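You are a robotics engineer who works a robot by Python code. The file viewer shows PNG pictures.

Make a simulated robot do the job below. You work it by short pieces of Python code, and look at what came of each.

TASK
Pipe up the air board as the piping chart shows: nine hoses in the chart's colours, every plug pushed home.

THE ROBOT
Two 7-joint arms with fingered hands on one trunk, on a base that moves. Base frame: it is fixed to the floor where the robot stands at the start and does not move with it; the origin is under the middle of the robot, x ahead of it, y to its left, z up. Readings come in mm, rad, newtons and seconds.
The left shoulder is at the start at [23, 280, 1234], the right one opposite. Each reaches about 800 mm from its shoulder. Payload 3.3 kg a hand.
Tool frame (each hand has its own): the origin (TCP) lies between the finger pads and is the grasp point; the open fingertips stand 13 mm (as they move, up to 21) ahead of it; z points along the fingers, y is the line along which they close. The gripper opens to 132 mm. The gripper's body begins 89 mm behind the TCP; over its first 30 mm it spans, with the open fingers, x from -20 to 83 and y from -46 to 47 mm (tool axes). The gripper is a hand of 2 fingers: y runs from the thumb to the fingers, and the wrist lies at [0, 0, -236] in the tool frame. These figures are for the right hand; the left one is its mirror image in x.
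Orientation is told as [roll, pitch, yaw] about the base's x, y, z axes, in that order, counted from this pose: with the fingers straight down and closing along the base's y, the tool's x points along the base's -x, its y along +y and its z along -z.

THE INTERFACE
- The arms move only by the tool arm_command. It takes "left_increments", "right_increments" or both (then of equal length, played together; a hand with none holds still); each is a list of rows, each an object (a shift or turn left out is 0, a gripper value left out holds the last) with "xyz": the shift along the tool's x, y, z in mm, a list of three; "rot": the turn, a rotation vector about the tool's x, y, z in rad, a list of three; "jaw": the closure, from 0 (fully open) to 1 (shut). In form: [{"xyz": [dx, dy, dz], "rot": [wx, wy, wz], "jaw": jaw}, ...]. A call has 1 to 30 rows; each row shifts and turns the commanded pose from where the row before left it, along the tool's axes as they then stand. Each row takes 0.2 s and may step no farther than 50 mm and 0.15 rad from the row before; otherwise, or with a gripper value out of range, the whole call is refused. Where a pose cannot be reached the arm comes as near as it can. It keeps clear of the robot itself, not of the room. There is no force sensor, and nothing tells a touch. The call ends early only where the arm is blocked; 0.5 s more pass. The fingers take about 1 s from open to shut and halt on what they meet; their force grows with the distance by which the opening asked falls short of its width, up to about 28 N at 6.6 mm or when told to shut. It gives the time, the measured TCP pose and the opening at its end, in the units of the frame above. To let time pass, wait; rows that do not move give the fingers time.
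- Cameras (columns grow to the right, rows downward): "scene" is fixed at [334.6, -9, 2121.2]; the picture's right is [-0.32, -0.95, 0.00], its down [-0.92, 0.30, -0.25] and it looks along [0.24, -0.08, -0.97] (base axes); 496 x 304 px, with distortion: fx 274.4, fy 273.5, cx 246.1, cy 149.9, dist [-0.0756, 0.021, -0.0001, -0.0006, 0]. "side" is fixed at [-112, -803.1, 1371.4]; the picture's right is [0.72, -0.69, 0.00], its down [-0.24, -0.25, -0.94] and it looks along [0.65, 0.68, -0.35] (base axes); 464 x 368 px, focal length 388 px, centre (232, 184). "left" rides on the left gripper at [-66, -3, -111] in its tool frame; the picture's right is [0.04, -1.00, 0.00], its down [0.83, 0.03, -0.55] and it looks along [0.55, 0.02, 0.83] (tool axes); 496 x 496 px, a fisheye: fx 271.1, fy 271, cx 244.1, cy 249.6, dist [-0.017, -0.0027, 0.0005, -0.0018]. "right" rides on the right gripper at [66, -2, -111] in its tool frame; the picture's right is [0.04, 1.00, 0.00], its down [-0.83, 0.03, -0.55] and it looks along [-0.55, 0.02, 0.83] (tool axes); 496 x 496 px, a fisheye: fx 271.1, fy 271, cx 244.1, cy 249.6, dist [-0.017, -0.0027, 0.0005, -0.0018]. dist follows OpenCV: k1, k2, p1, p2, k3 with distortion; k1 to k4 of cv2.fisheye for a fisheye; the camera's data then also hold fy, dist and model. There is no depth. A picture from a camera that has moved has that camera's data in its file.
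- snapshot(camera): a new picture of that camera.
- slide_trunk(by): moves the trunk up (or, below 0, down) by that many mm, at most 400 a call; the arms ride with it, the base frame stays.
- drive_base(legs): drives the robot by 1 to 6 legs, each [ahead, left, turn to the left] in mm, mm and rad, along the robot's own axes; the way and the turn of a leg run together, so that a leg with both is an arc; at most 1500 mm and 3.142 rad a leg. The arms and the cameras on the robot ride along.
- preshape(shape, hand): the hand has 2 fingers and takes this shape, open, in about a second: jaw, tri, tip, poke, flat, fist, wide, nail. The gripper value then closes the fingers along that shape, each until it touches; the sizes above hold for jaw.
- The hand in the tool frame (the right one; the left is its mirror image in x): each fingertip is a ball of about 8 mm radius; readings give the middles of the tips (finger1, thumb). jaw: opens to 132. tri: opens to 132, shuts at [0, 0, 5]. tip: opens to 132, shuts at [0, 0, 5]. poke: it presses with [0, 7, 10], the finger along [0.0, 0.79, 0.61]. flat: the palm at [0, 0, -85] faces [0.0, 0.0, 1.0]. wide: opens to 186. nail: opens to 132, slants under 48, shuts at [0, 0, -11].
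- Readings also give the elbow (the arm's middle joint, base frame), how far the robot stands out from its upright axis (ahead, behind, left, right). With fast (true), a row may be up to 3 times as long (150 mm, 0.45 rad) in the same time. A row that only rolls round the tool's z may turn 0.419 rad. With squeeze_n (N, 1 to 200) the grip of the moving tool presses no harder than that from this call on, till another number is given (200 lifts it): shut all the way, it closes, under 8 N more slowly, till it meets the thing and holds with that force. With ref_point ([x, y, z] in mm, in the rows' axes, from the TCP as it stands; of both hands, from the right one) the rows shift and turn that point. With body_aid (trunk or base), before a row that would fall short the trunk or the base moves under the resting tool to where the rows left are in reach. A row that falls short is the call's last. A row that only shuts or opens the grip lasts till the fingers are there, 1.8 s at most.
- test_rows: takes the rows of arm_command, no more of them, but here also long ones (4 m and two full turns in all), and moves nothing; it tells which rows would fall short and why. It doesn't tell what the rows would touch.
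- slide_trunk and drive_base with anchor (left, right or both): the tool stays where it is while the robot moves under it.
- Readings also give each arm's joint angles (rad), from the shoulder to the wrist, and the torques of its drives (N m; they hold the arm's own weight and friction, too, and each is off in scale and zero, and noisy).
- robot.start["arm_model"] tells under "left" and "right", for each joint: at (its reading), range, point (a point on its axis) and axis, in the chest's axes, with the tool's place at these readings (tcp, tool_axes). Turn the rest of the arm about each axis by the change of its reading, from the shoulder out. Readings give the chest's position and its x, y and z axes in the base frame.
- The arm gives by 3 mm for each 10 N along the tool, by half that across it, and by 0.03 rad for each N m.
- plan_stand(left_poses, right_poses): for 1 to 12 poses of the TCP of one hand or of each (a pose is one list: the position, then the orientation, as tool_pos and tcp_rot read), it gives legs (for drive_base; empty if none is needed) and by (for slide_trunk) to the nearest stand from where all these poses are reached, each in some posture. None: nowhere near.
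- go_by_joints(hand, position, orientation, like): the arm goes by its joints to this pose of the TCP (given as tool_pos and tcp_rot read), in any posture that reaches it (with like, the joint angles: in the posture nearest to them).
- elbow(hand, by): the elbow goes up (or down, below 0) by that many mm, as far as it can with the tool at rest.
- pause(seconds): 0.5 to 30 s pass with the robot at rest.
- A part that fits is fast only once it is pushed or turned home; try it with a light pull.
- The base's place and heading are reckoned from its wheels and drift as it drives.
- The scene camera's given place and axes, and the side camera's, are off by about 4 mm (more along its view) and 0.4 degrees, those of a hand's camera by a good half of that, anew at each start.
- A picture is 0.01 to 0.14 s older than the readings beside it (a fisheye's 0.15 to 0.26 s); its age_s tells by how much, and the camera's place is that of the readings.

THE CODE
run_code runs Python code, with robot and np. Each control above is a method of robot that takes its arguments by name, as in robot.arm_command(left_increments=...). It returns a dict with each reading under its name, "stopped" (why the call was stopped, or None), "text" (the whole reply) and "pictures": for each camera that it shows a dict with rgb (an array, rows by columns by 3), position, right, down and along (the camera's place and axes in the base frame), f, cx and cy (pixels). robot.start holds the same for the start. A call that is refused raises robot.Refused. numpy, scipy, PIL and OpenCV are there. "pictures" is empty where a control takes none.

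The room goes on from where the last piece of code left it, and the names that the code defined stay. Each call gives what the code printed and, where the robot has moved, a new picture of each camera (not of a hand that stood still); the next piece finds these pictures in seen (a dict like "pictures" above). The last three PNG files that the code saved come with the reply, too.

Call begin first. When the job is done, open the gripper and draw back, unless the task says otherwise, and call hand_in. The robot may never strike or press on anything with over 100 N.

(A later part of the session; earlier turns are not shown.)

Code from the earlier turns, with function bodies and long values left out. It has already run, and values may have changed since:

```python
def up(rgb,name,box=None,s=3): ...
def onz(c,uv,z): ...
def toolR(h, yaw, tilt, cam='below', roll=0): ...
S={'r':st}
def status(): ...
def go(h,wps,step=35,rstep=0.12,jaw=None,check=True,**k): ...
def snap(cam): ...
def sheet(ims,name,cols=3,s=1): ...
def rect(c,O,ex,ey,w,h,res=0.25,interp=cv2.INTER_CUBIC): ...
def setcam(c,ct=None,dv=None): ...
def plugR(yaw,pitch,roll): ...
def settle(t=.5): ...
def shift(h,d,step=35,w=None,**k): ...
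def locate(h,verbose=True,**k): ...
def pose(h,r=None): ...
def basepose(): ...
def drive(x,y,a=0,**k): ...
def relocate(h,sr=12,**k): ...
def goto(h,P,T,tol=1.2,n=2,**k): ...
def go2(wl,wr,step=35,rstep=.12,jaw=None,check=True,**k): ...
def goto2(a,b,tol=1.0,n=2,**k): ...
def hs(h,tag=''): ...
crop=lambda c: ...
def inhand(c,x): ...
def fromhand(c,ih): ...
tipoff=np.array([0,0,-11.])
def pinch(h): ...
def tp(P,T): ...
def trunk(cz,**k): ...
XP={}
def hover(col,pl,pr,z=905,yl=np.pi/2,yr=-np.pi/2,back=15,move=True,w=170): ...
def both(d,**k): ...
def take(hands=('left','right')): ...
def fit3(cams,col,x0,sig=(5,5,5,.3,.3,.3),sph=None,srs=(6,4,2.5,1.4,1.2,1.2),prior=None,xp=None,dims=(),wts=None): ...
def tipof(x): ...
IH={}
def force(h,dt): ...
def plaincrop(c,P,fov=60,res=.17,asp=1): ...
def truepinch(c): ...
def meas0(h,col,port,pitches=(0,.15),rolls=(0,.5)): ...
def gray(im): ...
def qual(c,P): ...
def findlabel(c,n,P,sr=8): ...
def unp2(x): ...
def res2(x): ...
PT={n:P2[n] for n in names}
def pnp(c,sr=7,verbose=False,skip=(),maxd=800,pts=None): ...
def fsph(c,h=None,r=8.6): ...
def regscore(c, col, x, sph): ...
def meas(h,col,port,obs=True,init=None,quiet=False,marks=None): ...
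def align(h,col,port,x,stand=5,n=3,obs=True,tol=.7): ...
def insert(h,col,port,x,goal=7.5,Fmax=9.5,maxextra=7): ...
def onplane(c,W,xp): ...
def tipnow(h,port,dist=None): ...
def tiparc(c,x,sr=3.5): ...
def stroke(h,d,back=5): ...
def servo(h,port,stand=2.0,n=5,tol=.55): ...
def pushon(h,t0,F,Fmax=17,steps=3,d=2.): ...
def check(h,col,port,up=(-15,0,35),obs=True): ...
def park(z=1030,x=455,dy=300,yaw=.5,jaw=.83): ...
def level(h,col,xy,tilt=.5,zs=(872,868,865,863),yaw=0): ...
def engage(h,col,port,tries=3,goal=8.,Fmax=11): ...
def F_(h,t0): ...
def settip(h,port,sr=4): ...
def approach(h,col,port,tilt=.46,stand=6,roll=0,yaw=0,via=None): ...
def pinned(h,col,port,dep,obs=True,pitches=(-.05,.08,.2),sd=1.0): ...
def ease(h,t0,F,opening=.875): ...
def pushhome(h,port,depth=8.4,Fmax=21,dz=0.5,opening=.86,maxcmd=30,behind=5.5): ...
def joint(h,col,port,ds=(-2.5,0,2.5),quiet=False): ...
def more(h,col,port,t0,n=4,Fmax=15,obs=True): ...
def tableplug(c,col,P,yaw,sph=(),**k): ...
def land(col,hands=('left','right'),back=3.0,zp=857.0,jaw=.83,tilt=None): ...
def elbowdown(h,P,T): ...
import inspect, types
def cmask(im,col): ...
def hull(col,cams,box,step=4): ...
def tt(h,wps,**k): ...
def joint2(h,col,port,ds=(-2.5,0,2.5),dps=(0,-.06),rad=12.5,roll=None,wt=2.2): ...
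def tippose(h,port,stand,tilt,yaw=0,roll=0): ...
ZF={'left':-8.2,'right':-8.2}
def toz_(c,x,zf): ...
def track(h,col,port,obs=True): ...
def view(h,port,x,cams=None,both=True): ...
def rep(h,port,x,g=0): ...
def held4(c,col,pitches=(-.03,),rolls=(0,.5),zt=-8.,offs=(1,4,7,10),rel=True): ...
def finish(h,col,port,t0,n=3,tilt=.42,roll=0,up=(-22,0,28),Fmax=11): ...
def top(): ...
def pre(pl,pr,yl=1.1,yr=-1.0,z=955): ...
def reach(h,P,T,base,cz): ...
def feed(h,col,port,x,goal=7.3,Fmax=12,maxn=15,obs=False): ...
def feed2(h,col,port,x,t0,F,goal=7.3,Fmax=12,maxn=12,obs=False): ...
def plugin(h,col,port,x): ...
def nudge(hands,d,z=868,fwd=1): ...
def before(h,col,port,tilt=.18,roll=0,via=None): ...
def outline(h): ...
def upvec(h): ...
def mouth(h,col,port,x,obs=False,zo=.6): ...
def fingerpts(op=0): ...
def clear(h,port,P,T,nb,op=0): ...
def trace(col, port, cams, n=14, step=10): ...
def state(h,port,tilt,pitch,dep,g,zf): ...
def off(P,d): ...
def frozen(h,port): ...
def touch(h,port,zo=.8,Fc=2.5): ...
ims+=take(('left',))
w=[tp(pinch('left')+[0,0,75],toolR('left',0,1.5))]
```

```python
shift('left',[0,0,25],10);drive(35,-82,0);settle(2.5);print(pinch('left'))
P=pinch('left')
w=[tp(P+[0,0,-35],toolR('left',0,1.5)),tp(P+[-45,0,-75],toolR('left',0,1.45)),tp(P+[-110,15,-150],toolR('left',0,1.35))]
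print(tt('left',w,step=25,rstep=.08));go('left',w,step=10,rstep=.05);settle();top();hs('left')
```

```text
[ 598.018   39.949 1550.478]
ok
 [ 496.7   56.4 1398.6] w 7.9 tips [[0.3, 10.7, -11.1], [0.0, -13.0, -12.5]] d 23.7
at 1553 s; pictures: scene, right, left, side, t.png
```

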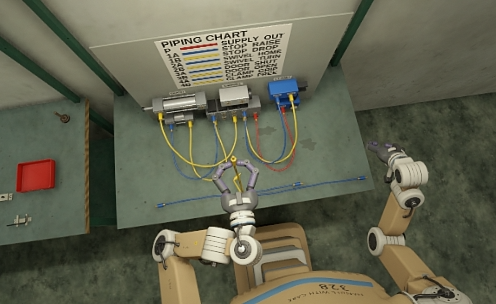

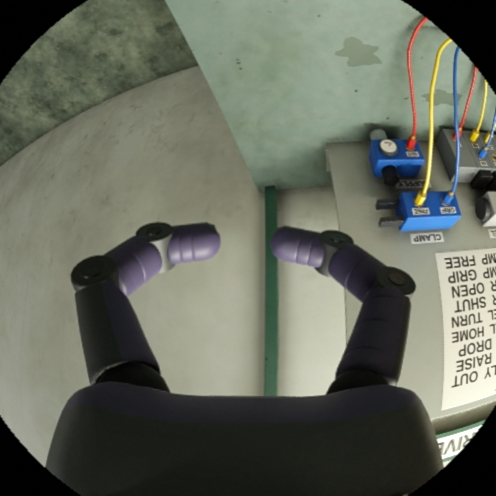

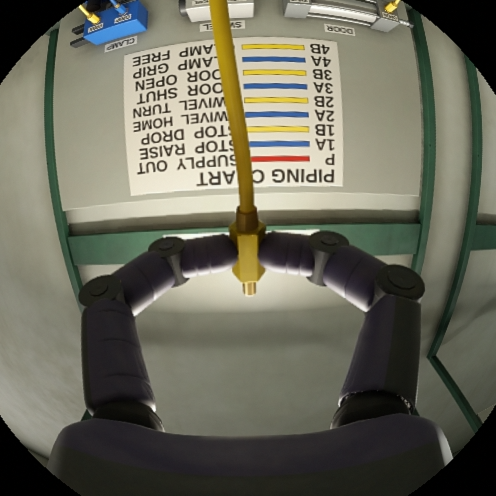

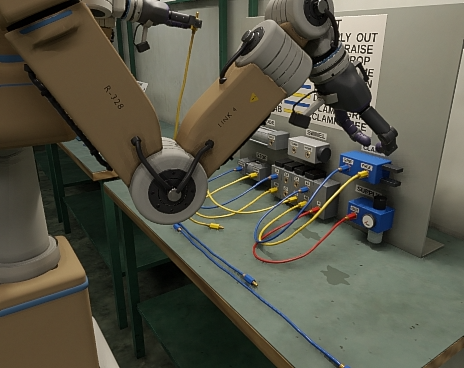

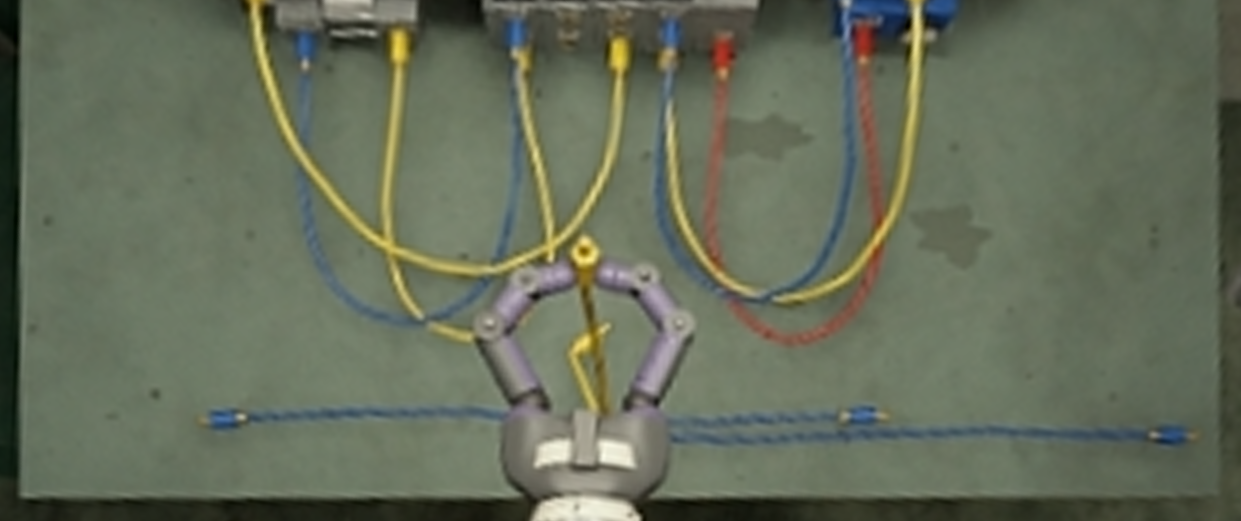

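```python
w=[tp((490,160,1300),toolR('left',.2,1.2)),tp((490,230,1220),toolR('left',.35,1.0))]
print(tt('left',w,step=25,rstep=.08));go('left',w,step=15,rstep=.06)
go('right',[tp((520,-400,1180),toolR('right',-.5,.66))],step=25,rstep=.08)
drive(55,20,0);trunk(1400);settle();top();hs('left');status()
```

```text
ok
 [ 514.4  330.8 1150.9] w 7.9 tips [[0.3, 10.7, -11.1], [0.0, -13.0, -12.5]] d 23.7
t 1561.7 base [53.645 15.16  -0.003] chest [  60.746   18.527 1401.   ] out [511.0, 301.0, 533.0, 416.0]
left [ 514.4  330.8 1150.9] z [ 0.793  0.288 -0.538] y [ 0.343 -0.939  0.003] w 7.9 q [ 0.41  0.72 -0.62  2.31 -0.44 -1.68 -0.04] el [ 196.  477. 1200.]
right [ 543.2 -306.6 1107.4] z [ 0.537 -0.292 -0.792] y [0.477 0.879 0.   ] w 22.8 q [ 0.39  0.28 -0.24  1.99 -0.29 -1.81 -0.59] el [ 203. -336. 1150.]
at 1562 s; pictures: scene, right, left, side, t.png
```

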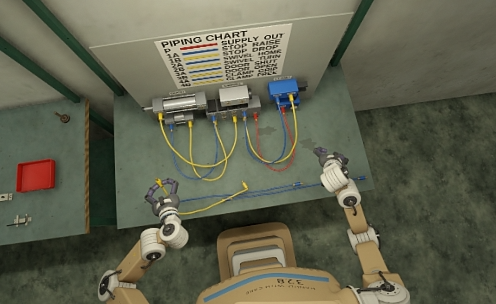

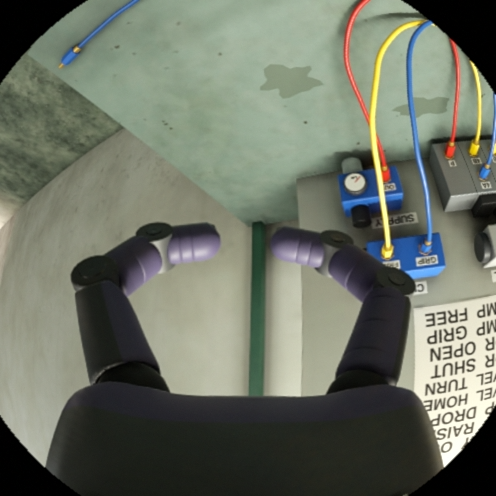

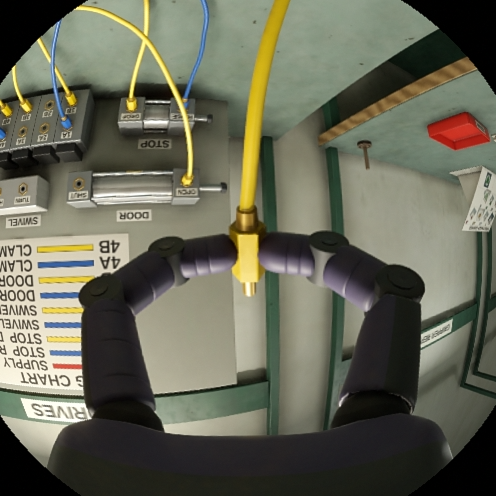

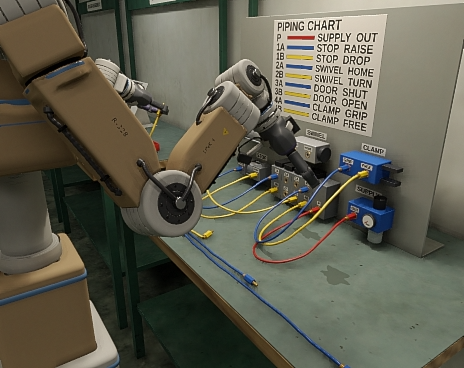

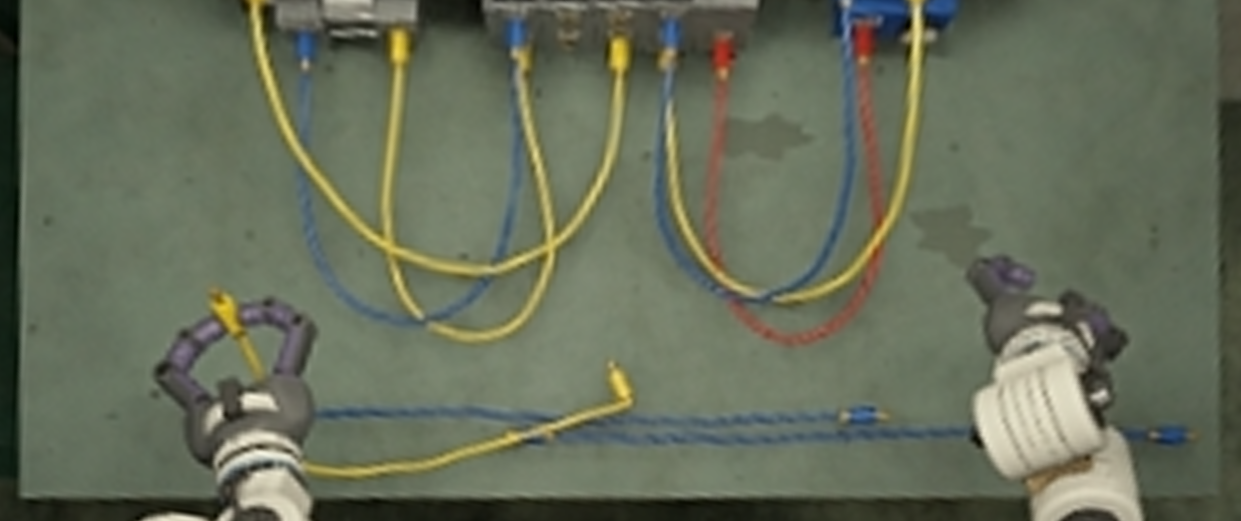

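```python
go('left',[tp((520,250,1120),toolR('left',.15,.85))],step=20,rstep=.06)
drive(60,140,0);go('left',[tp((530,300,1100),toolR('left',0,.75))],step=20,rstep=.06);drive(60,215,0);relocate('right',verbose=False)
TILT=.5
go('right',[tp((510,0,1000),toolR('right',.1,.55))],step=25,rstep=.08)
hover('Y',None,(498,30),yr=.3,back=8);status()
```

```text
plug Y [495.69  27.9  859.1    0.43  -0.01   0.04] score 1.02 good 56
t 1573.4 base [ 62.855 220.89   -0.005] chest [  64.838  216.276 1401.9  ] out [481.0, 305.0, 399.0, 395.0]
left [ 536.6  375.5 1092.5] z [ 0.682  0.002 -0.731] y [ 0.003 -1.     0.   ] w 7.9 q [ 0.39  0.24 -0.57  2.03 -0.4  -1.6  -0.55] el [ 214.  549. 1144.]
right [496.8  29.4 890.9] z [ 0.463  0.141 -0.875] y [-0.292  0.956  0.   ] w 22.8 q [ 0.13  0.21 -0.36  1.58 -0.41 -1.08 -1.05] el [ 135. -114. 1121.]
at 1573 s; pictures: scene, right, left, side, p.png
```

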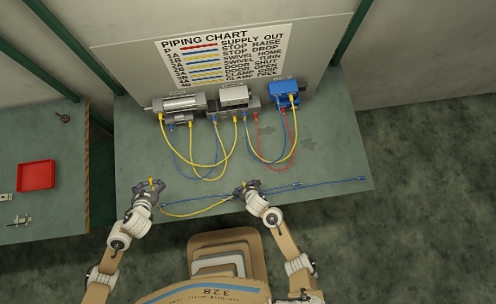

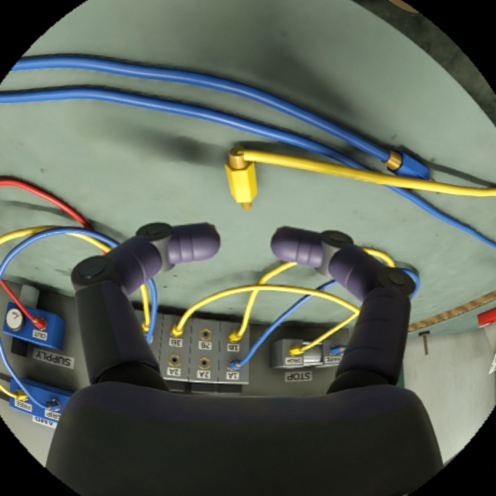

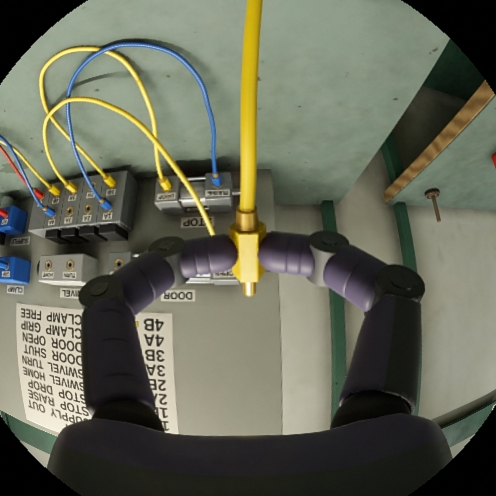

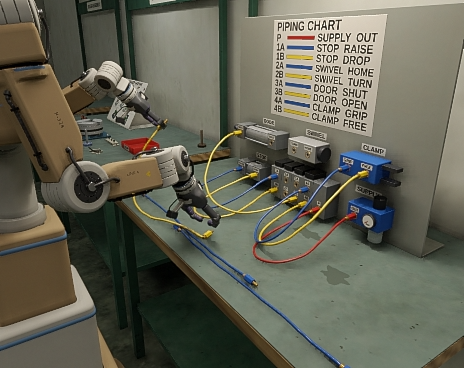

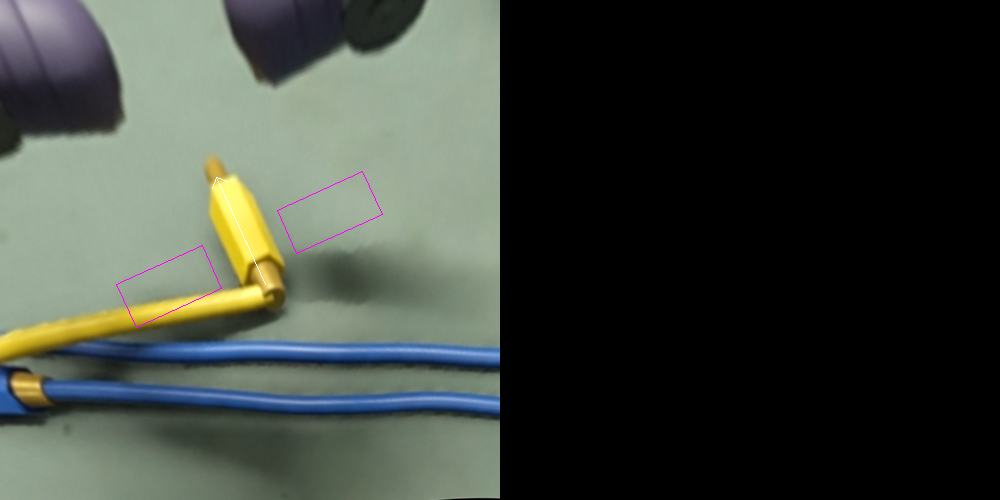

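```python
h='right';x=XP[h];Fe=x[:2]-21*np.array([np.cos(x[3]),np.sin(x[3])])
def arc(a,z,r=27,ya=None): return tp((*(Fe+r*np.array([np.cos(a),np.sin(a)])),z),toolR(h,a if ya is None else ya,TILT))
goto(h,*arc(.43,884,ya=.36),step=12,n=1);go(h,[arc(.43,868,ya=.36)],step=5,check=False)
go(h,[arc(a,868,ya=a+.05) for a in(.2,0,-.2,-.4,-.6,-.75)],step=4,rstep=.08,check=False)
go(h,[arc(-.65,868,ya=-.65),arc(-.65,885,ya=-.65)],step=6,check=False)
hover('Y',None,Fe+21*np.array([np.cos(-.5),np.sin(-.5)]),yr=-.5,back=8)
```

```text
plug Y [496.15   9.22 859.1   -0.39   0.03   0.02] score 0.91 good 74
at 1584 s; pictures: scene, right, side, p.png
```

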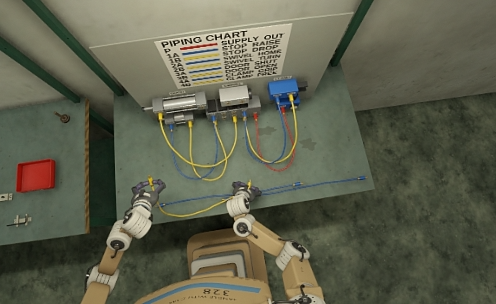

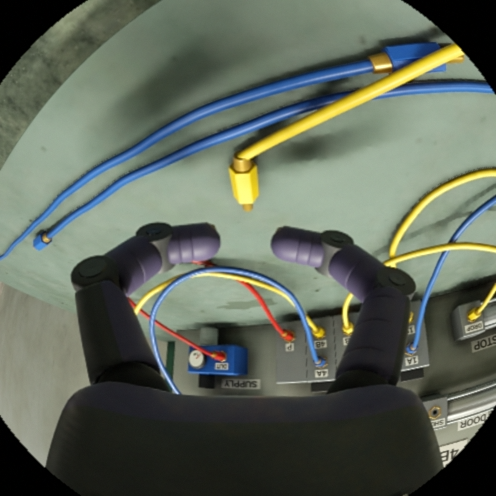

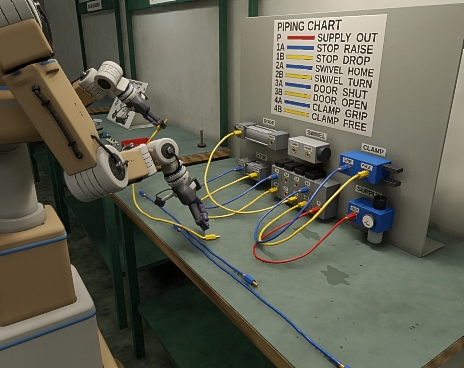

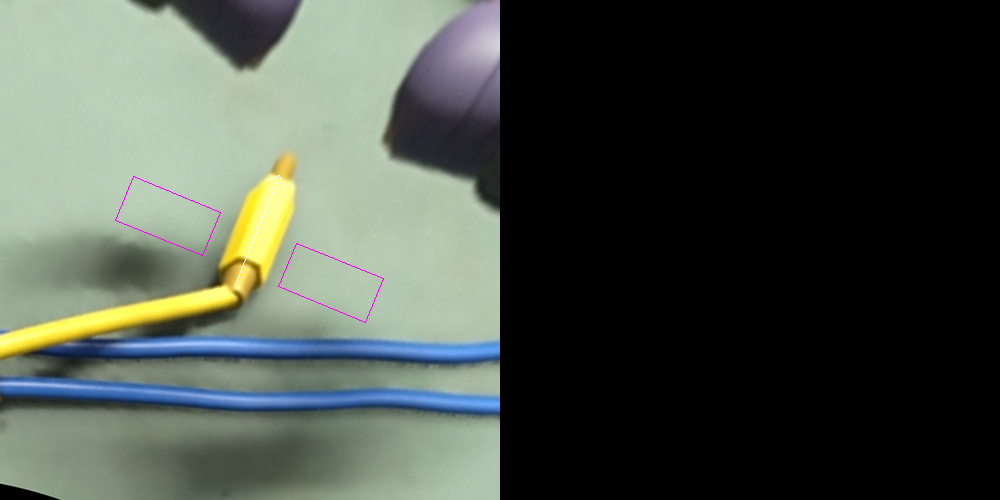

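```python
TILT=.4
ims=land('Y',hands=('right',),back=6.5,zp=856);ims+=take(('right',));sheet(ims,'a.png',2,2)
go('right',[tp((510,10,935),toolR('right',-.2,.5))],step=10,rstep=.06);c=locate('right',verbose=False)
for zt in(-8,-3): x=held4(c,'Y',offs=(3,6),pitches=(0,-.2,-.4),rolls=(0,.5),zt=zt)
up(plaincrop(c,x[:3],60,.13),'b.png',None,1);hs('right')
```

```text
right refit [-0.84  1.36 -0.   -0.  ] good 69
right pinch [488.8  13.7 858.1] err [-0.5  0.6 -1. ]
landed [492.7  12.1 847.9] w 22.3 tips [[0.2, 19.8, -11.8], [-0.2, -18.6, -11.0]] d 38.4
shut [494.2  11.5 846. ] w 14.5 tips [[-0.1, 12.6, -12.6], [0.3, -15.7, -12.7]] d 28.3
lifted [492.2  11.6 873.8] w 8.8 tips [[0.5, 11.0, -10.7], [0.1, -14.3, -11.9]] d 25.3
right tilt 0.51 plug [516.39   9.   934.53  -0.18   0.19   0.1 ] inhand [-5.8  0.2 -8. ] good 47 alt [(46, 0.21), (46, 0.19), (46, 0.21)] w 8.7
right tilt 0.51 plug [521.41   8.   931.69  -0.18   0.24   0.01] inhand [-8.9  0.2 -3. ] good 52 alt [(50, 0.25), (30, 0.13), (22, 0.1)] w 8.7
 [515.8   9.9 924.1] w 8.7 tips [[0.5, 11.0, -10.7], [0.1, -14.3, -11.9]] d 25.3
at 1596 s; pictures: scene, right, left, side, a.png, b.png
```

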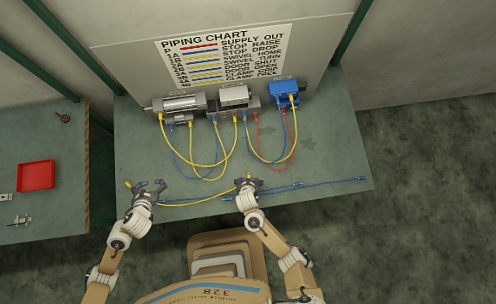

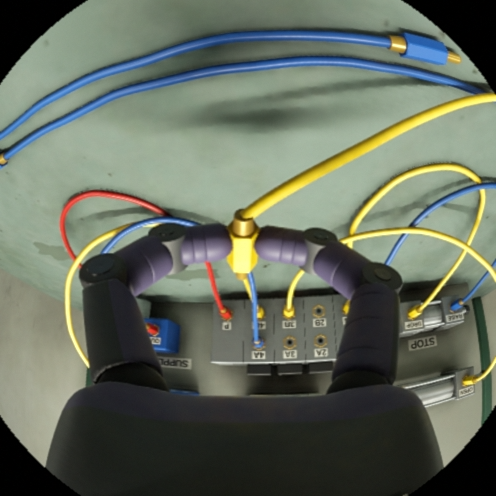

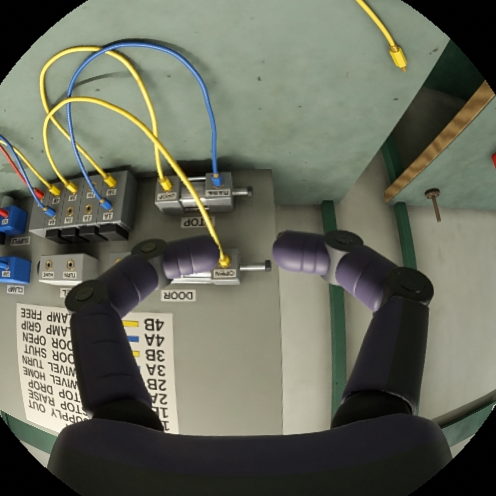

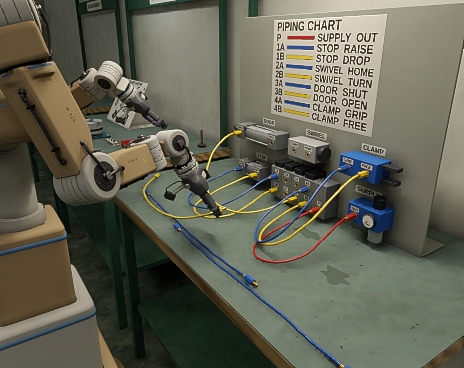

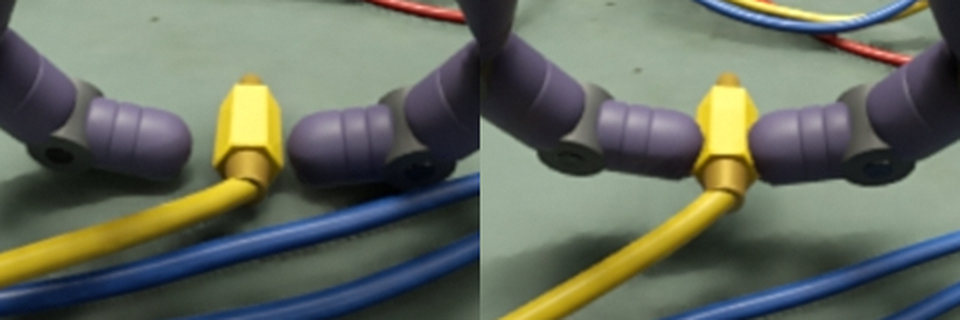

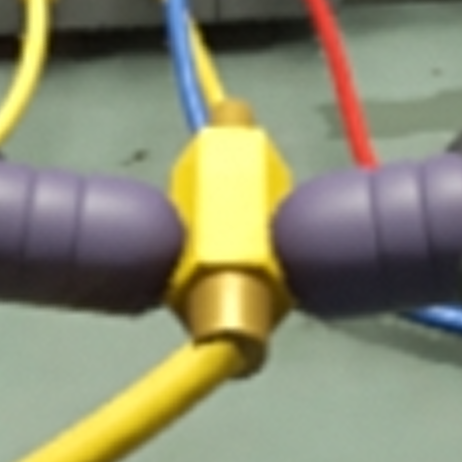

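```python
src=inspect.getsource(goto2);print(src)
def land(col,hands=('left','right'),back=3.0,zp=856.5,jaw=.83,tilt=None):
    T={h:toolR(h,XP[h][3],tilt or TILT) for h in hands}
    def tg(h,z):
        if h not in hands: return None
        x=XP[h];bk=back[h] if isinstance(back,dict) else back;return tp((x[0]-bk*np.cos(x[3]),x[1]-bk*np.sin(x[3]),z),T[h])
    both({h:[{'jaw':jaw}] for h in hands})
    goto2(tg('left',880),tg('right',880),step=15,n=1)
    for h in hands:
        c=setcam(snap(h));x,inf=fit3([c],col,XP[h],sig=(3,3,.004,.1,.004,.1),srs=(4,2.5,1.4,1.2),sph=[fsph(c)])
        print(h,'refit',(x-XP[h])[:4].round(2),'good %.0f'%inf['good'])
        if inf['good']>18 and np.linalg.norm((x-XP[h])[:2])<5: XP[h]=np.r_[x[:3],XP[h][3:]]
    go2([tg('left',866)],[tg('right',866)],step=7,check=False);settle()
    go2([tg('left',zp)],[tg('right',zp)],step=3,check=False);settle()
    ims=[]
    for h in hands:
        print(h,'pinch',pinch(h).round(1),'err',(pinch(h)-(tg(h,859.1)[0]+T[h]@tipoff)).round(1));ims.append(crop(snap(h)))
    return ims
exec(inspect.getsource(nudge).replace("goto2(tg('left',882),tg('right',882),step=15,n=1,jaw=.83)","both({h:[{'jaw':.83}] for h in hands});goto2(tg('left',882),tg('right',882),step=15,n=1)"))
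c=locate('left',verbose=False);print(onz(c,(398,57),859));up(rect(c,(520,430,856),(0,-1,0),(-1,0,0),460,330,.6),'p.png',None,1);top()
```

```text
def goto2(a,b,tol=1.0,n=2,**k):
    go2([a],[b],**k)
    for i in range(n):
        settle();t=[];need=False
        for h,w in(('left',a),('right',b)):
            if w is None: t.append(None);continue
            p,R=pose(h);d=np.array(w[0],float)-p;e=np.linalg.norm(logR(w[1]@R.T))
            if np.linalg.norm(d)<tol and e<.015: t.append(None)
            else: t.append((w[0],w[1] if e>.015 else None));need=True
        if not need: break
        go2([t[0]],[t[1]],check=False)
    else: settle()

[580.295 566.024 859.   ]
at 1597 s; pictures: scene, side, p.png, t.png
```

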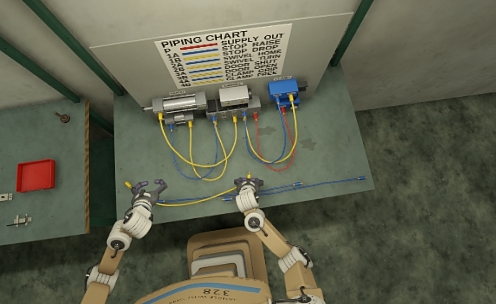

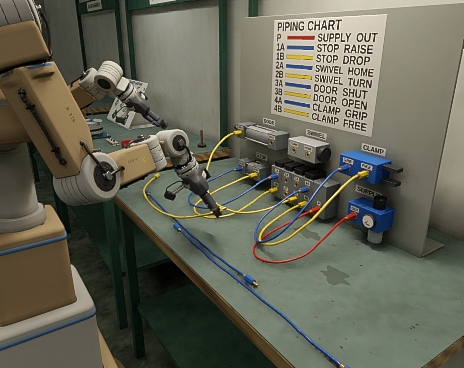

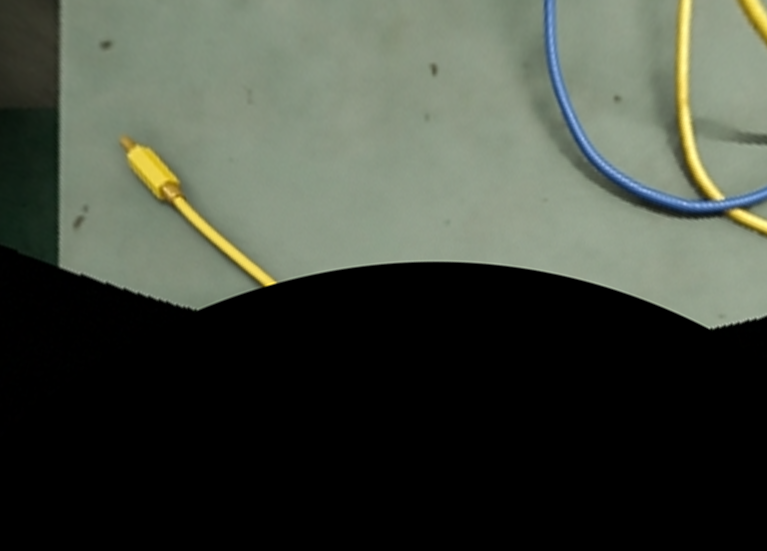

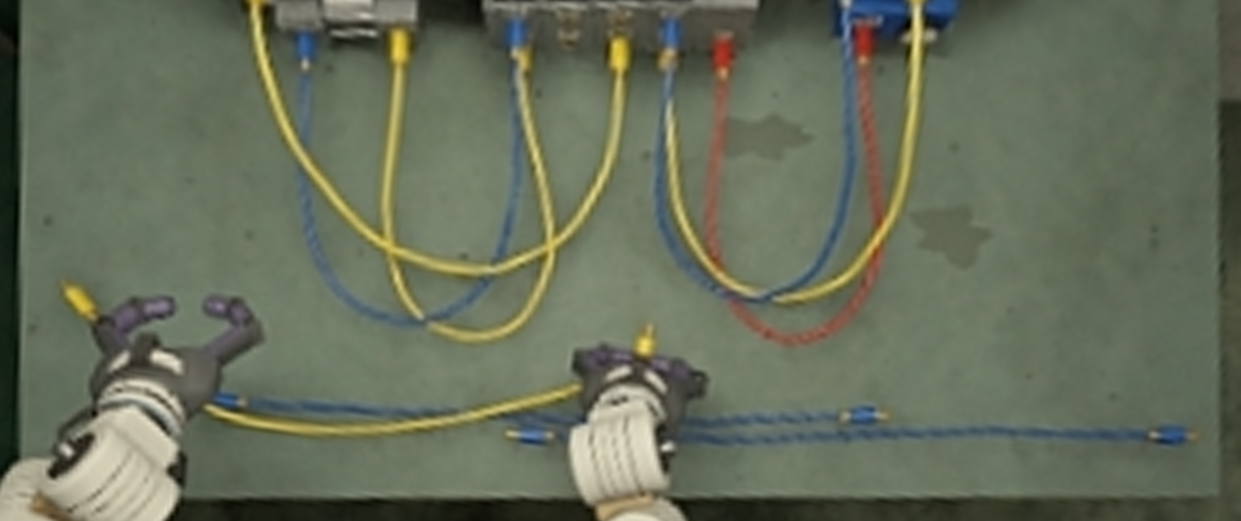

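```python
go('right',[tp((530,30,1020),toolR('right',0,.52)),tp((560,50,1090),toolR('right',0,.58))],step=15,rstep=.06)
drive(212,230,0);relocate('left',verbose=False);print(basepose())
go2([tp((715,330,1105),toolR('left',0,.68)),tp((735,255,1095),toolR('left',-.15,.7))],[tp((750,58,1080),toolR('right',0,.55)),tp((762,58,1070),toolR('right',0,.5))],step=20,rstep=.08)
trunk(1330);go2([tp((752,245,1005),toolR('left',-.36,.7))],[tp((765,58,1000),toolR('right',0,.47))],step=15,rstep=.06)
c=locate('right',verbose=False);x=held4(c,'Y',offs=(4,7),pitches=(0,-.15,-.3),rolls=(0,),zt=-7);x,ims=joint2('right','Y','2B',ds=(-3,0,3),dps=(0,));sheet(ims,'a.png',2);top();status()
```

```text
[207.783 228.211   0.004]
right tilt 0.47 plug [771.51  58.62 998.04   0.01   0.25   0.02] inhand [-7.1 -0.  -7. ] good 42 alt [(38, 0.39), (30, 0.18), (22, 0.37)] w 8.8
right tip-port [-27.3 -18.9 114.1] yaw 0.03 pitch 0.28 roll 0.01 inhand [-5.6 -0.1 -8.3] good 95 [78, 36] alt [(95, [0.1, 0.1, -0.3]), (55, [5.2, 0.0, -2.2])] marks 7 10
t 1609.0 base [207.685 228.192   0.004] chest [ 217.667  228.154 1328.5  ] out [570.0, 309.0, 342.0, 335.0]
left [761.5 242.7 997.1] z [ 0.605 -0.225 -0.764] y [-0.352 -0.936 -0.003] w 22.4 q [ 0.72 -0.02 -0.69  1.38 -0.59 -1.23 -0.59] el [ 446.  478. 1126.]
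right [768.9  59.5 989.3] z [ 0.453  0.003 -0.892] y [-0.004  1.     0.001] w 8.8 q [ 0.62 -0.04 -0.27  1.43 -0.29 -1.59 -1.01] el [ 416.  -36. 1110.]
at 1609 s; pictures: scene, right, left, side, a.png, t.png
```

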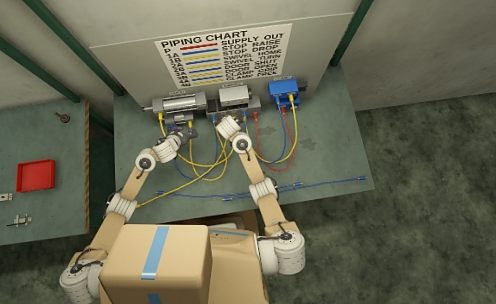

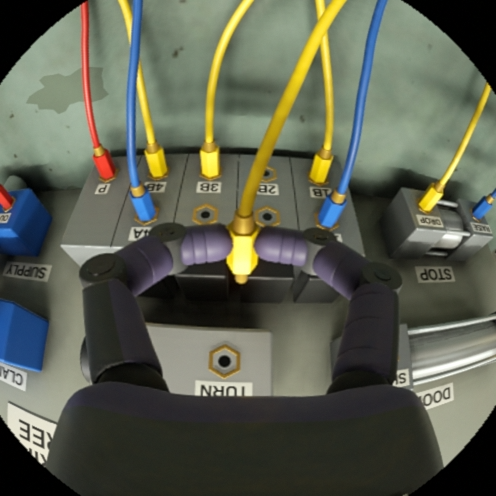

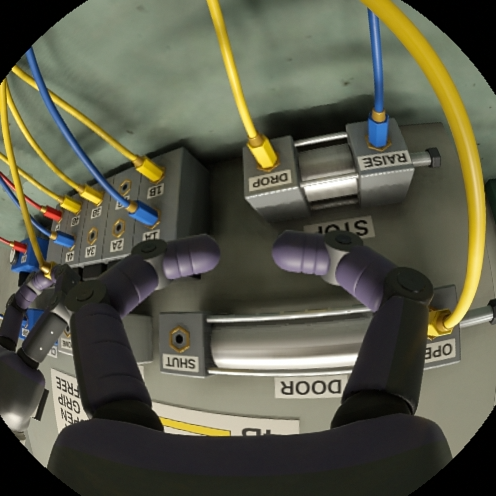

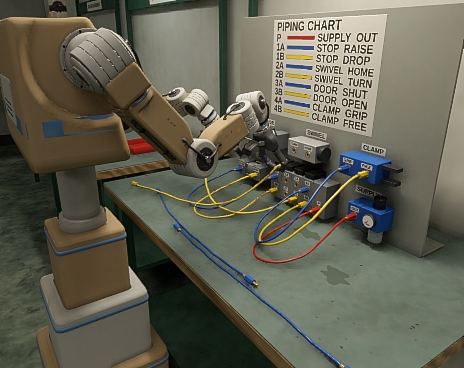

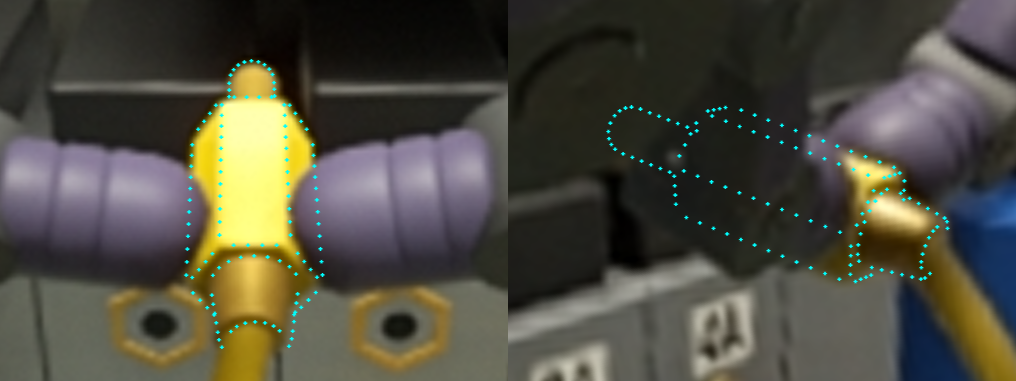

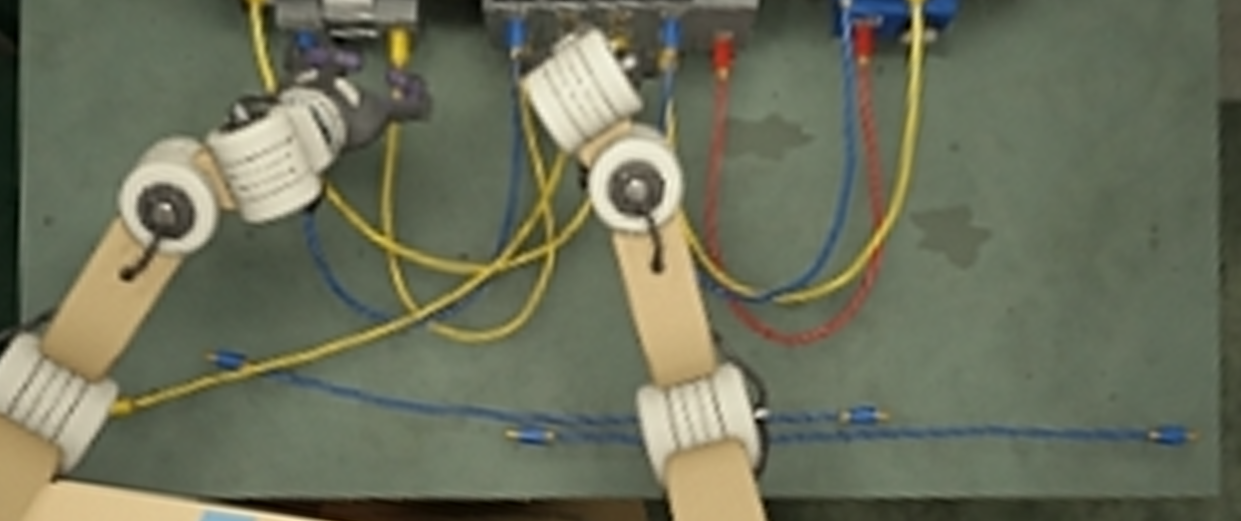

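```python
ZF['right']=-8.2
go2([tp((752,245,985),toolR('left',-.3,.72))],[tp((762,60,985),toolR('right',0,.52))],step=15,rstep=.06)
r=trunk(1232,anchor='both');settle()
h='right';port='2B';x,cams,g=track(h,'Y',port,obs=False);rep(h,port,x,g)
TL=.41
w=[off(tippose(h,port,26,.44),[0,-20,60]),off(tippose(h,port,25,TL),[0,-20,22]),off(tippose(h,port,24,TL),[0,-11,4]),tippose(h,port,22,TL)]
go(h,w[:2],step=12,rstep=.06);go(h,w[2:],step=4,rstep=.06,check=False)
x,cams,g=track(h,'Y',port,obs=False);rep(h,port,x,g);ims=view(h,port,x,cams,both=False)
shift(h,-(tipof(x)-PT[port])-[9,0,-.7],3);x,cams,g=track(h,'Y',port,obs=False);rep(h,port,x,g);ims+=view(h,port,x,cams,both=False)
x,t0,F,cams,ok=mouth(h,'Y',port,x,zo=.7);print(ok);sheet(ims+view(h,port,x,cams),'a.png',2)
```

```text
right tip [-30.5 -18.8 103.5] ypr [0.   0.36 0.03] ih [-5.5  0.2 -8.2] g 46 w 8.6
right tip [-21.4  -1.1  -2.8] ypr [0.   0.23 0.05] ih [-6.2  0.  -8.2] g 45 w 7.1
right tip [-10.6   0.1   3.4] ypr [ 0.01  0.33 -0.03] ih [-6.4  0.6 -8.2] g 42 w 5.0
 tip [-2.6 -0.3  2.3] mid [-0.6 -7.4] yaw 0.01 pitch 0.36 ih [-5.6  0.4 -8.2] g 43 F [0. 0. 0.] w 4.8 q4 1.15
 tip [-2.7  0.8  1.7] mid [ 0.5 -8.1] yaw 0.01 pitch 0.37 ih [-5.4  0.5 -8.2] g 40 F [0. 0. 0.] w 4.8 q4 1.15
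 tip [-2.2  0.3 -0.7] mid [ 0.1 -9. ] yaw 0.01 pitch 0.31 ih [-6.   0.6 -8.2] g 42 F [0. 0. 0.] w 4.8 q4 1.15
 tip [-1.9  0.   1.9] mid [-0.1 -8.3] yaw 0.00 pitch 0.38 ih [-5.3  0.7 -8.2] g 47 F [0. 0. 0.] w 3.5 q4 1.14
 tip [-0.7 -0.3  1.6] mid [-0.5 -8.6] yaw 0.01 pitch 0.38 ih [-5.2  0.5 -8.2] g 47 F [ 0.3 -0.1 -2.1] w 3.4 q4 1.13
 tip [ 0.2 -0.2  1.8] mid [-0.3 -8.9] yaw 0.00 pitch 0.40 ih [-5.2  0.7 -8.2] g 48 F [ 2.4 -0.6 -1.9] w 3.4 q4 1.12
 tip [ 0.6 -0.2  1.8] mid [-0.5 -9.4] yaw 0.01 pitch 0.42 ih [-5.4  0.7 -8.2] g 47 F [ 7.4 -1.6 -2.4] w 3.4 q4 1.10
 tip [ 0.7 -0.2  2. ] mid [-0.2 -9.7] yaw 0.00 pitch 0.44 ih [-5.6  0.7 -8.2] g 44 F [ 6.3  0.1 -4.8] w 3.4 q4 1.10
 tip [ 0.7 -0.3  1.9] mid [-0.3 -9.6] yaw 0.00 pitch 0.44 ih [-5.6  0.7 -8.2] g 48 F [ 4.  -0.1 -5.4] w 3.4 q4 1.11
 tip [ 0.7 -0.1  1.7] mid [-0.2 -9.9] yaw 0.00 pitch 0.44 ih [-5.5  0.6 -8.2] g 50 F [ 3.5  1.2 -6.1] w 3.4 q4 1.11
False
at 1634 s; pictures: scene, right, left, side, a.png
```

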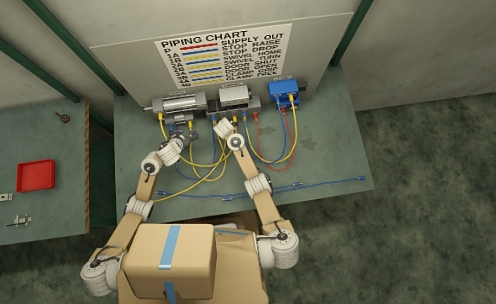

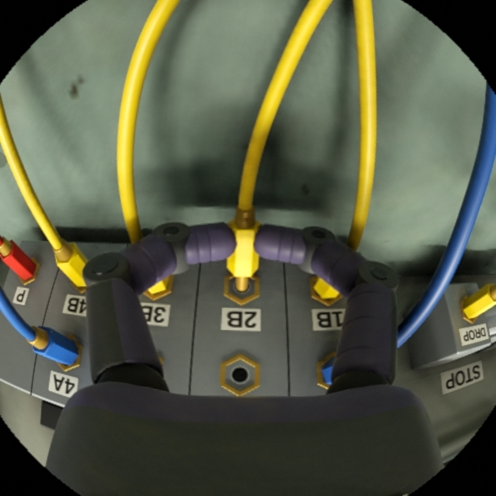

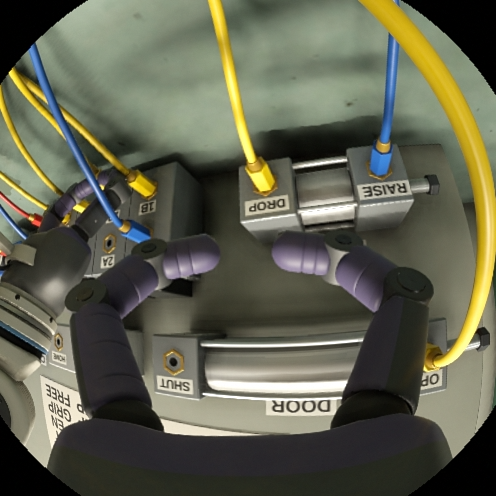

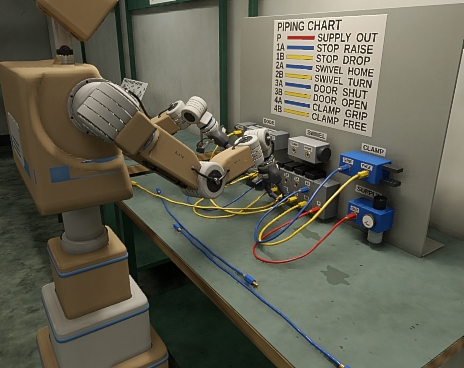

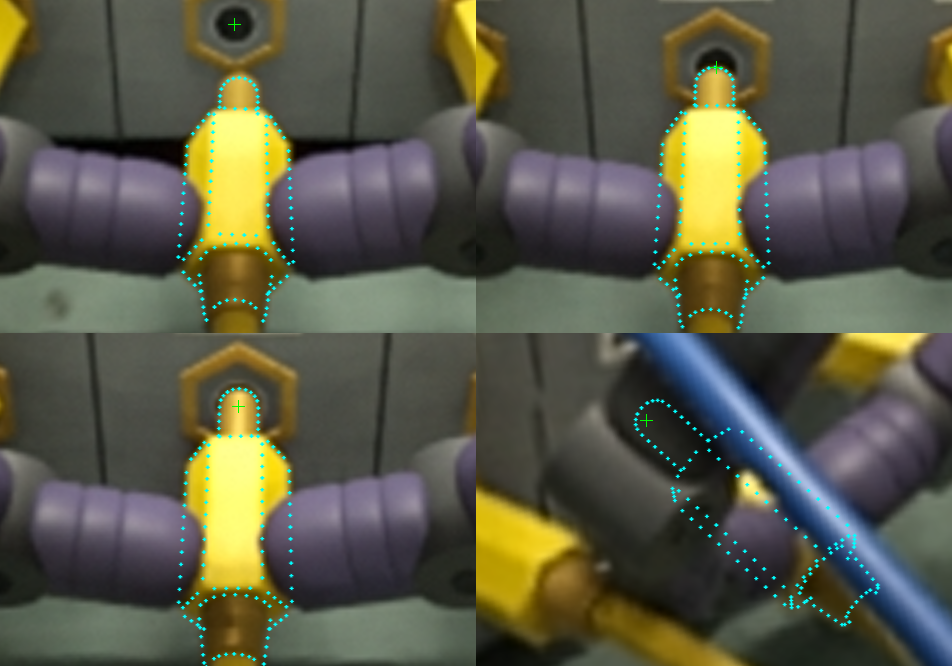

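```python
def step_(d,tilt=None):
    global x,cams,F
    if tilt is None: shift(h,d,1.2)
    else:
        p,R=pose(h);gp=p+R@np.array([0,0,-8.]);T=toolR(h,0,tilt);go(h,[(gp+np.array(d,float)-T@np.array([0,0,-8.]),T)],step=1.2,rstep=.012,check=False)
    x,cams,g=track(h,COL,port,False);F=F_(h,t0);t=tipof(x)-PT[port]
    print(' tip',t.round(1),'mid',(x[:3]-PT[port])[1:].round(1),'yaw %.2f pitch %.2f'%(x[3],x[4]),'ih',IH[h][0].round(1),'g %.0f'%g,'F',F.round(1),'w',S['r'][h+'_gripper_width'],'pinch',(truepinch(cams[0])-PT[port]).round(1));return t
COL='Y'
for i in range(7):
    e=(x[:3]-PT[port])[1:]
    if e[1]>-1.5: break
    t=step_([float(np.clip((5.5-F[0])/3,-.5,1.2)),0,min(2.5,-e[1]*.8)])
    if t[2]>3.5: break
sheet(view(h,port,x,cams),'a.png',2)
```

```text
tip [ 0.7 -0.1  1.7] mid [-0.1 -9.7] yaw 0.00 pitch 0.43 ih [-5.5  0.6 -8.2] g 49 F [ 3.7  0.9 -3. ] w 3.4 pinch [-30.2  -1.1  -9.3]
 tip [ 0.5 -0.1  1.9] mid [-0.2 -9.5] yaw 0.00 pitch 0.43 ih [-5.4  0.6 -8.2] g 50 F [ 5.5 -0.5  0.6] w 3.4 pinch [-30.3  -1.1  -9. ]
 tip [ 0.6 -0.1  2. ] mid [-0.2 -9.1] yaw 0.00 pitch 0.42 ih [-5.3  0.7 -8.2] g 44 F [ 6.9 -1.1  3.4] w 3.4 pinch [-30.2  -1.3  -8.7]
 tip [ 1.2 -0.2  1. ] mid [-0.4 -7.6] yaw 0.01 pitch 0.32 ih [-5.4  0.7 -8.2] g 41 F [ 4.5 -1.4  6.3] w 3.4 pinch [-30.6  -1.3  -7.2]
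 tip [ 1.4 -0.2  0.5] mid [-0.7 -5.2] yaw 0.02 pitch 0.21 ih [-4.5  0.8 -8.2] g 43 F [ 5.8 -1.5  6.9] w 3.1 pinch [-30.4  -2.2  -4.3]
 tip [ 1.6 -0.1  1. ] mid [-0.6 -3. ] yaw 0.02 pitch 0.15 ih [-4.1  0.9 -8.2] g 44 F [ 4.1 -1.3  9. ] w 2.3 pinch [-30.1  -2.1  -2. ]
 tip [2.2 0.9 6. ] mid [-0.4 -0.5] yaw 0.05 pitch 0.24 ih [-4.7  1.2 -8.2] g 34 F [ 5.1 -0.5  6.7] w 2.2 pinch [-29.5  -2.2   0.2]
at 1644 s; pictures: scene, right, side, a.png
```

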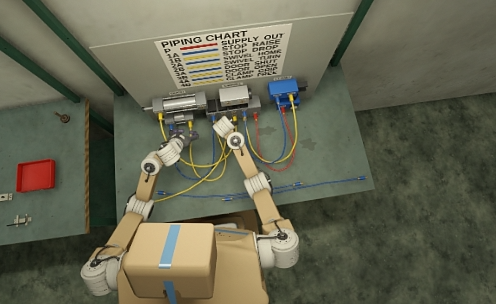

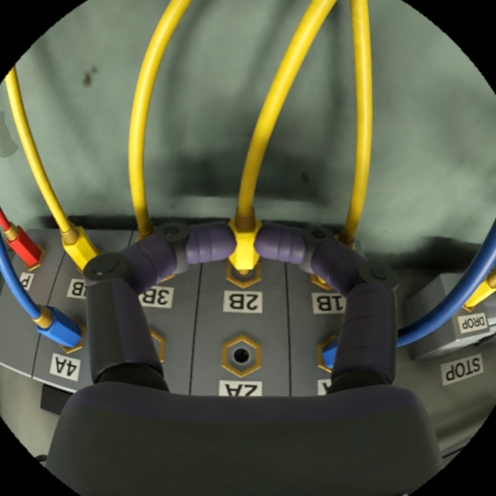

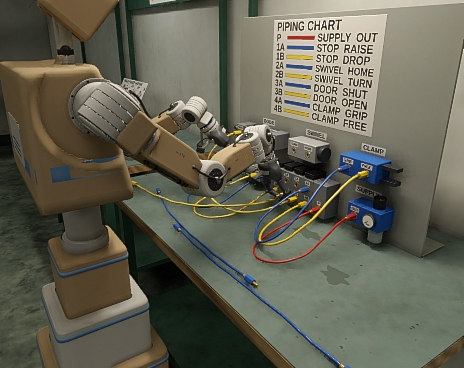

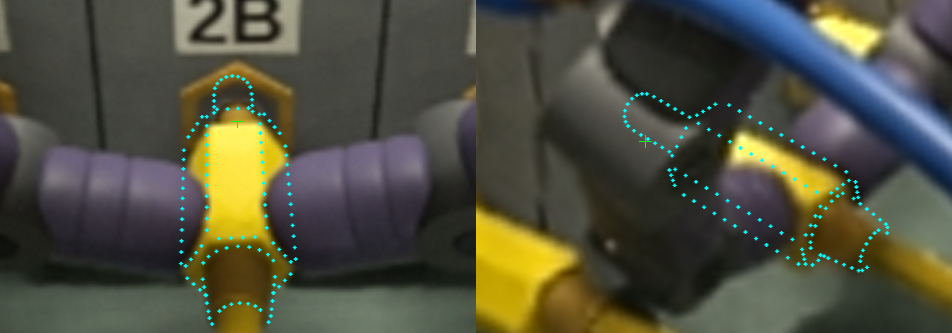

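```python
def trackp(h,col,port,g0):
    c=locate(h,verbose=False,skip=(port,));p,R=c['tp2'],c['tR2'];Gp=p+R@np.array([0,IH[h][0][1],ZF[h]]);Lg=27.2+g0;e=(PT[port]-Gp)
    ax=np.r_[np.sqrt(Lg**2-e[1]**2-e[2]**2),e[1],e[2]]/Lg;rl=fromhand(c,IH[h])[5];res=[]
    def pri(x):
        t=tipof(x);a=plugR(*x[3:6])[:,0];m=t-a*max(2.5,(t[0]-PT[port][0])*.6);z=(R.T@(x[:3]+a*(-g0)-p))[2]
        return np.array(list((m-PT[port])[1:]/.3)*15+[(z-ZF[h])/1.2]*3)
    for d in(0,-1.5,1.5):
        x0=np.r_[Gp+ax*(g0+d),np.arctan2(ax[1],ax[0]),np.arcsin(ax[2]),rl]
        x,inf=fit3([c],col,x0,sig=(3,3,3,.1,.1,.1),sph=[fsph(c)+[(PT[port]+[4,0,0],8)]],srs=(2.5,1.4,1.2),prior=pri);res.append((inf['good'],x))
    g,x=max(res,key=lambda a:a[0]);IH[h]=inhand(c,x);return x,[c],g,float((x[:3]-Gp)@plugR(*x[3:6])[:,0])
def step_(d,tilt=None):
    global x,cams,F,G0
    if tilt is None:
        if np.any(d): shift(h,d,1.2)
    else:
        p,R=pose(h);gp=p+R@np.array([0,0,-8.]);T=toolR(h,0,tilt);go(h,[(gp+np.array(d,float)-T@np.array([0,0,-8.]),T)],step=1.2,rstep=.012,check=False)
    x,cams,g,G0=trackp(h,COL,port,G0);F=F_(h,t0);t=tipof(x)-PT[port]
    print(' tip',t.round(1),'mid',(x[:3]-PT[port])[1:].round(1),'yaw %.2f pitch %.2f'%(x[3],x[4]),'ih',IH[h][0].round(1),'G0 %.1f g %.0f'%(G0,g),'F',F.round(1),'w',S['r'][h+'_gripper_width'],'pinch',(truepinch(cams[0])-PT[port]).round(1));return t
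G0=4.5;step_([0,0,0]);ims=view(h,port,x,cams,both=False)
e=(x[:3]-PT[port])[1:];step_([1.2,*np.clip(-e*.7,-2,2)])
e=(x[:3]-PT[port])[1:];step_([1.5,*np.clip(-e*.7,-2,2)],tilt=.46)
sheet(ims+view(h,port,x,cams,both=False),'a.png',2)
```

```text
tip [3.9 0.  0.2] mid [-0.6 -2.4] yaw 0.02 pitch 0.10 ih [-4.8  1.  -6. ] G0 5.2 g 36 F [ 4.5 -0.6  7.7] w 2.2 pinch [-29.5  -2.2   0.2]
 tip [3.7 0.1 0.1] mid [-0.6 -1.5] yaw 0.03 pitch 0.06 ih [-4.6  1.  -6.2] G0 5.0 g 37 F [ 4.  -0.6 10.1] w 2.2 pinch [-29.5  -2.3   1.1]
 tip [5.6 0.1 0.1] mid [-0.2 -0.6] yaw 0.01 pitch 0.03 ih [-4.   0.8 -6.1] G0 4.5 g 32 F [ 1.6 -0.1 10. ] w 1.9 pinch [-27.3  -1.7   2.1]
at 1648 s; pictures: scene, side, a.png
```

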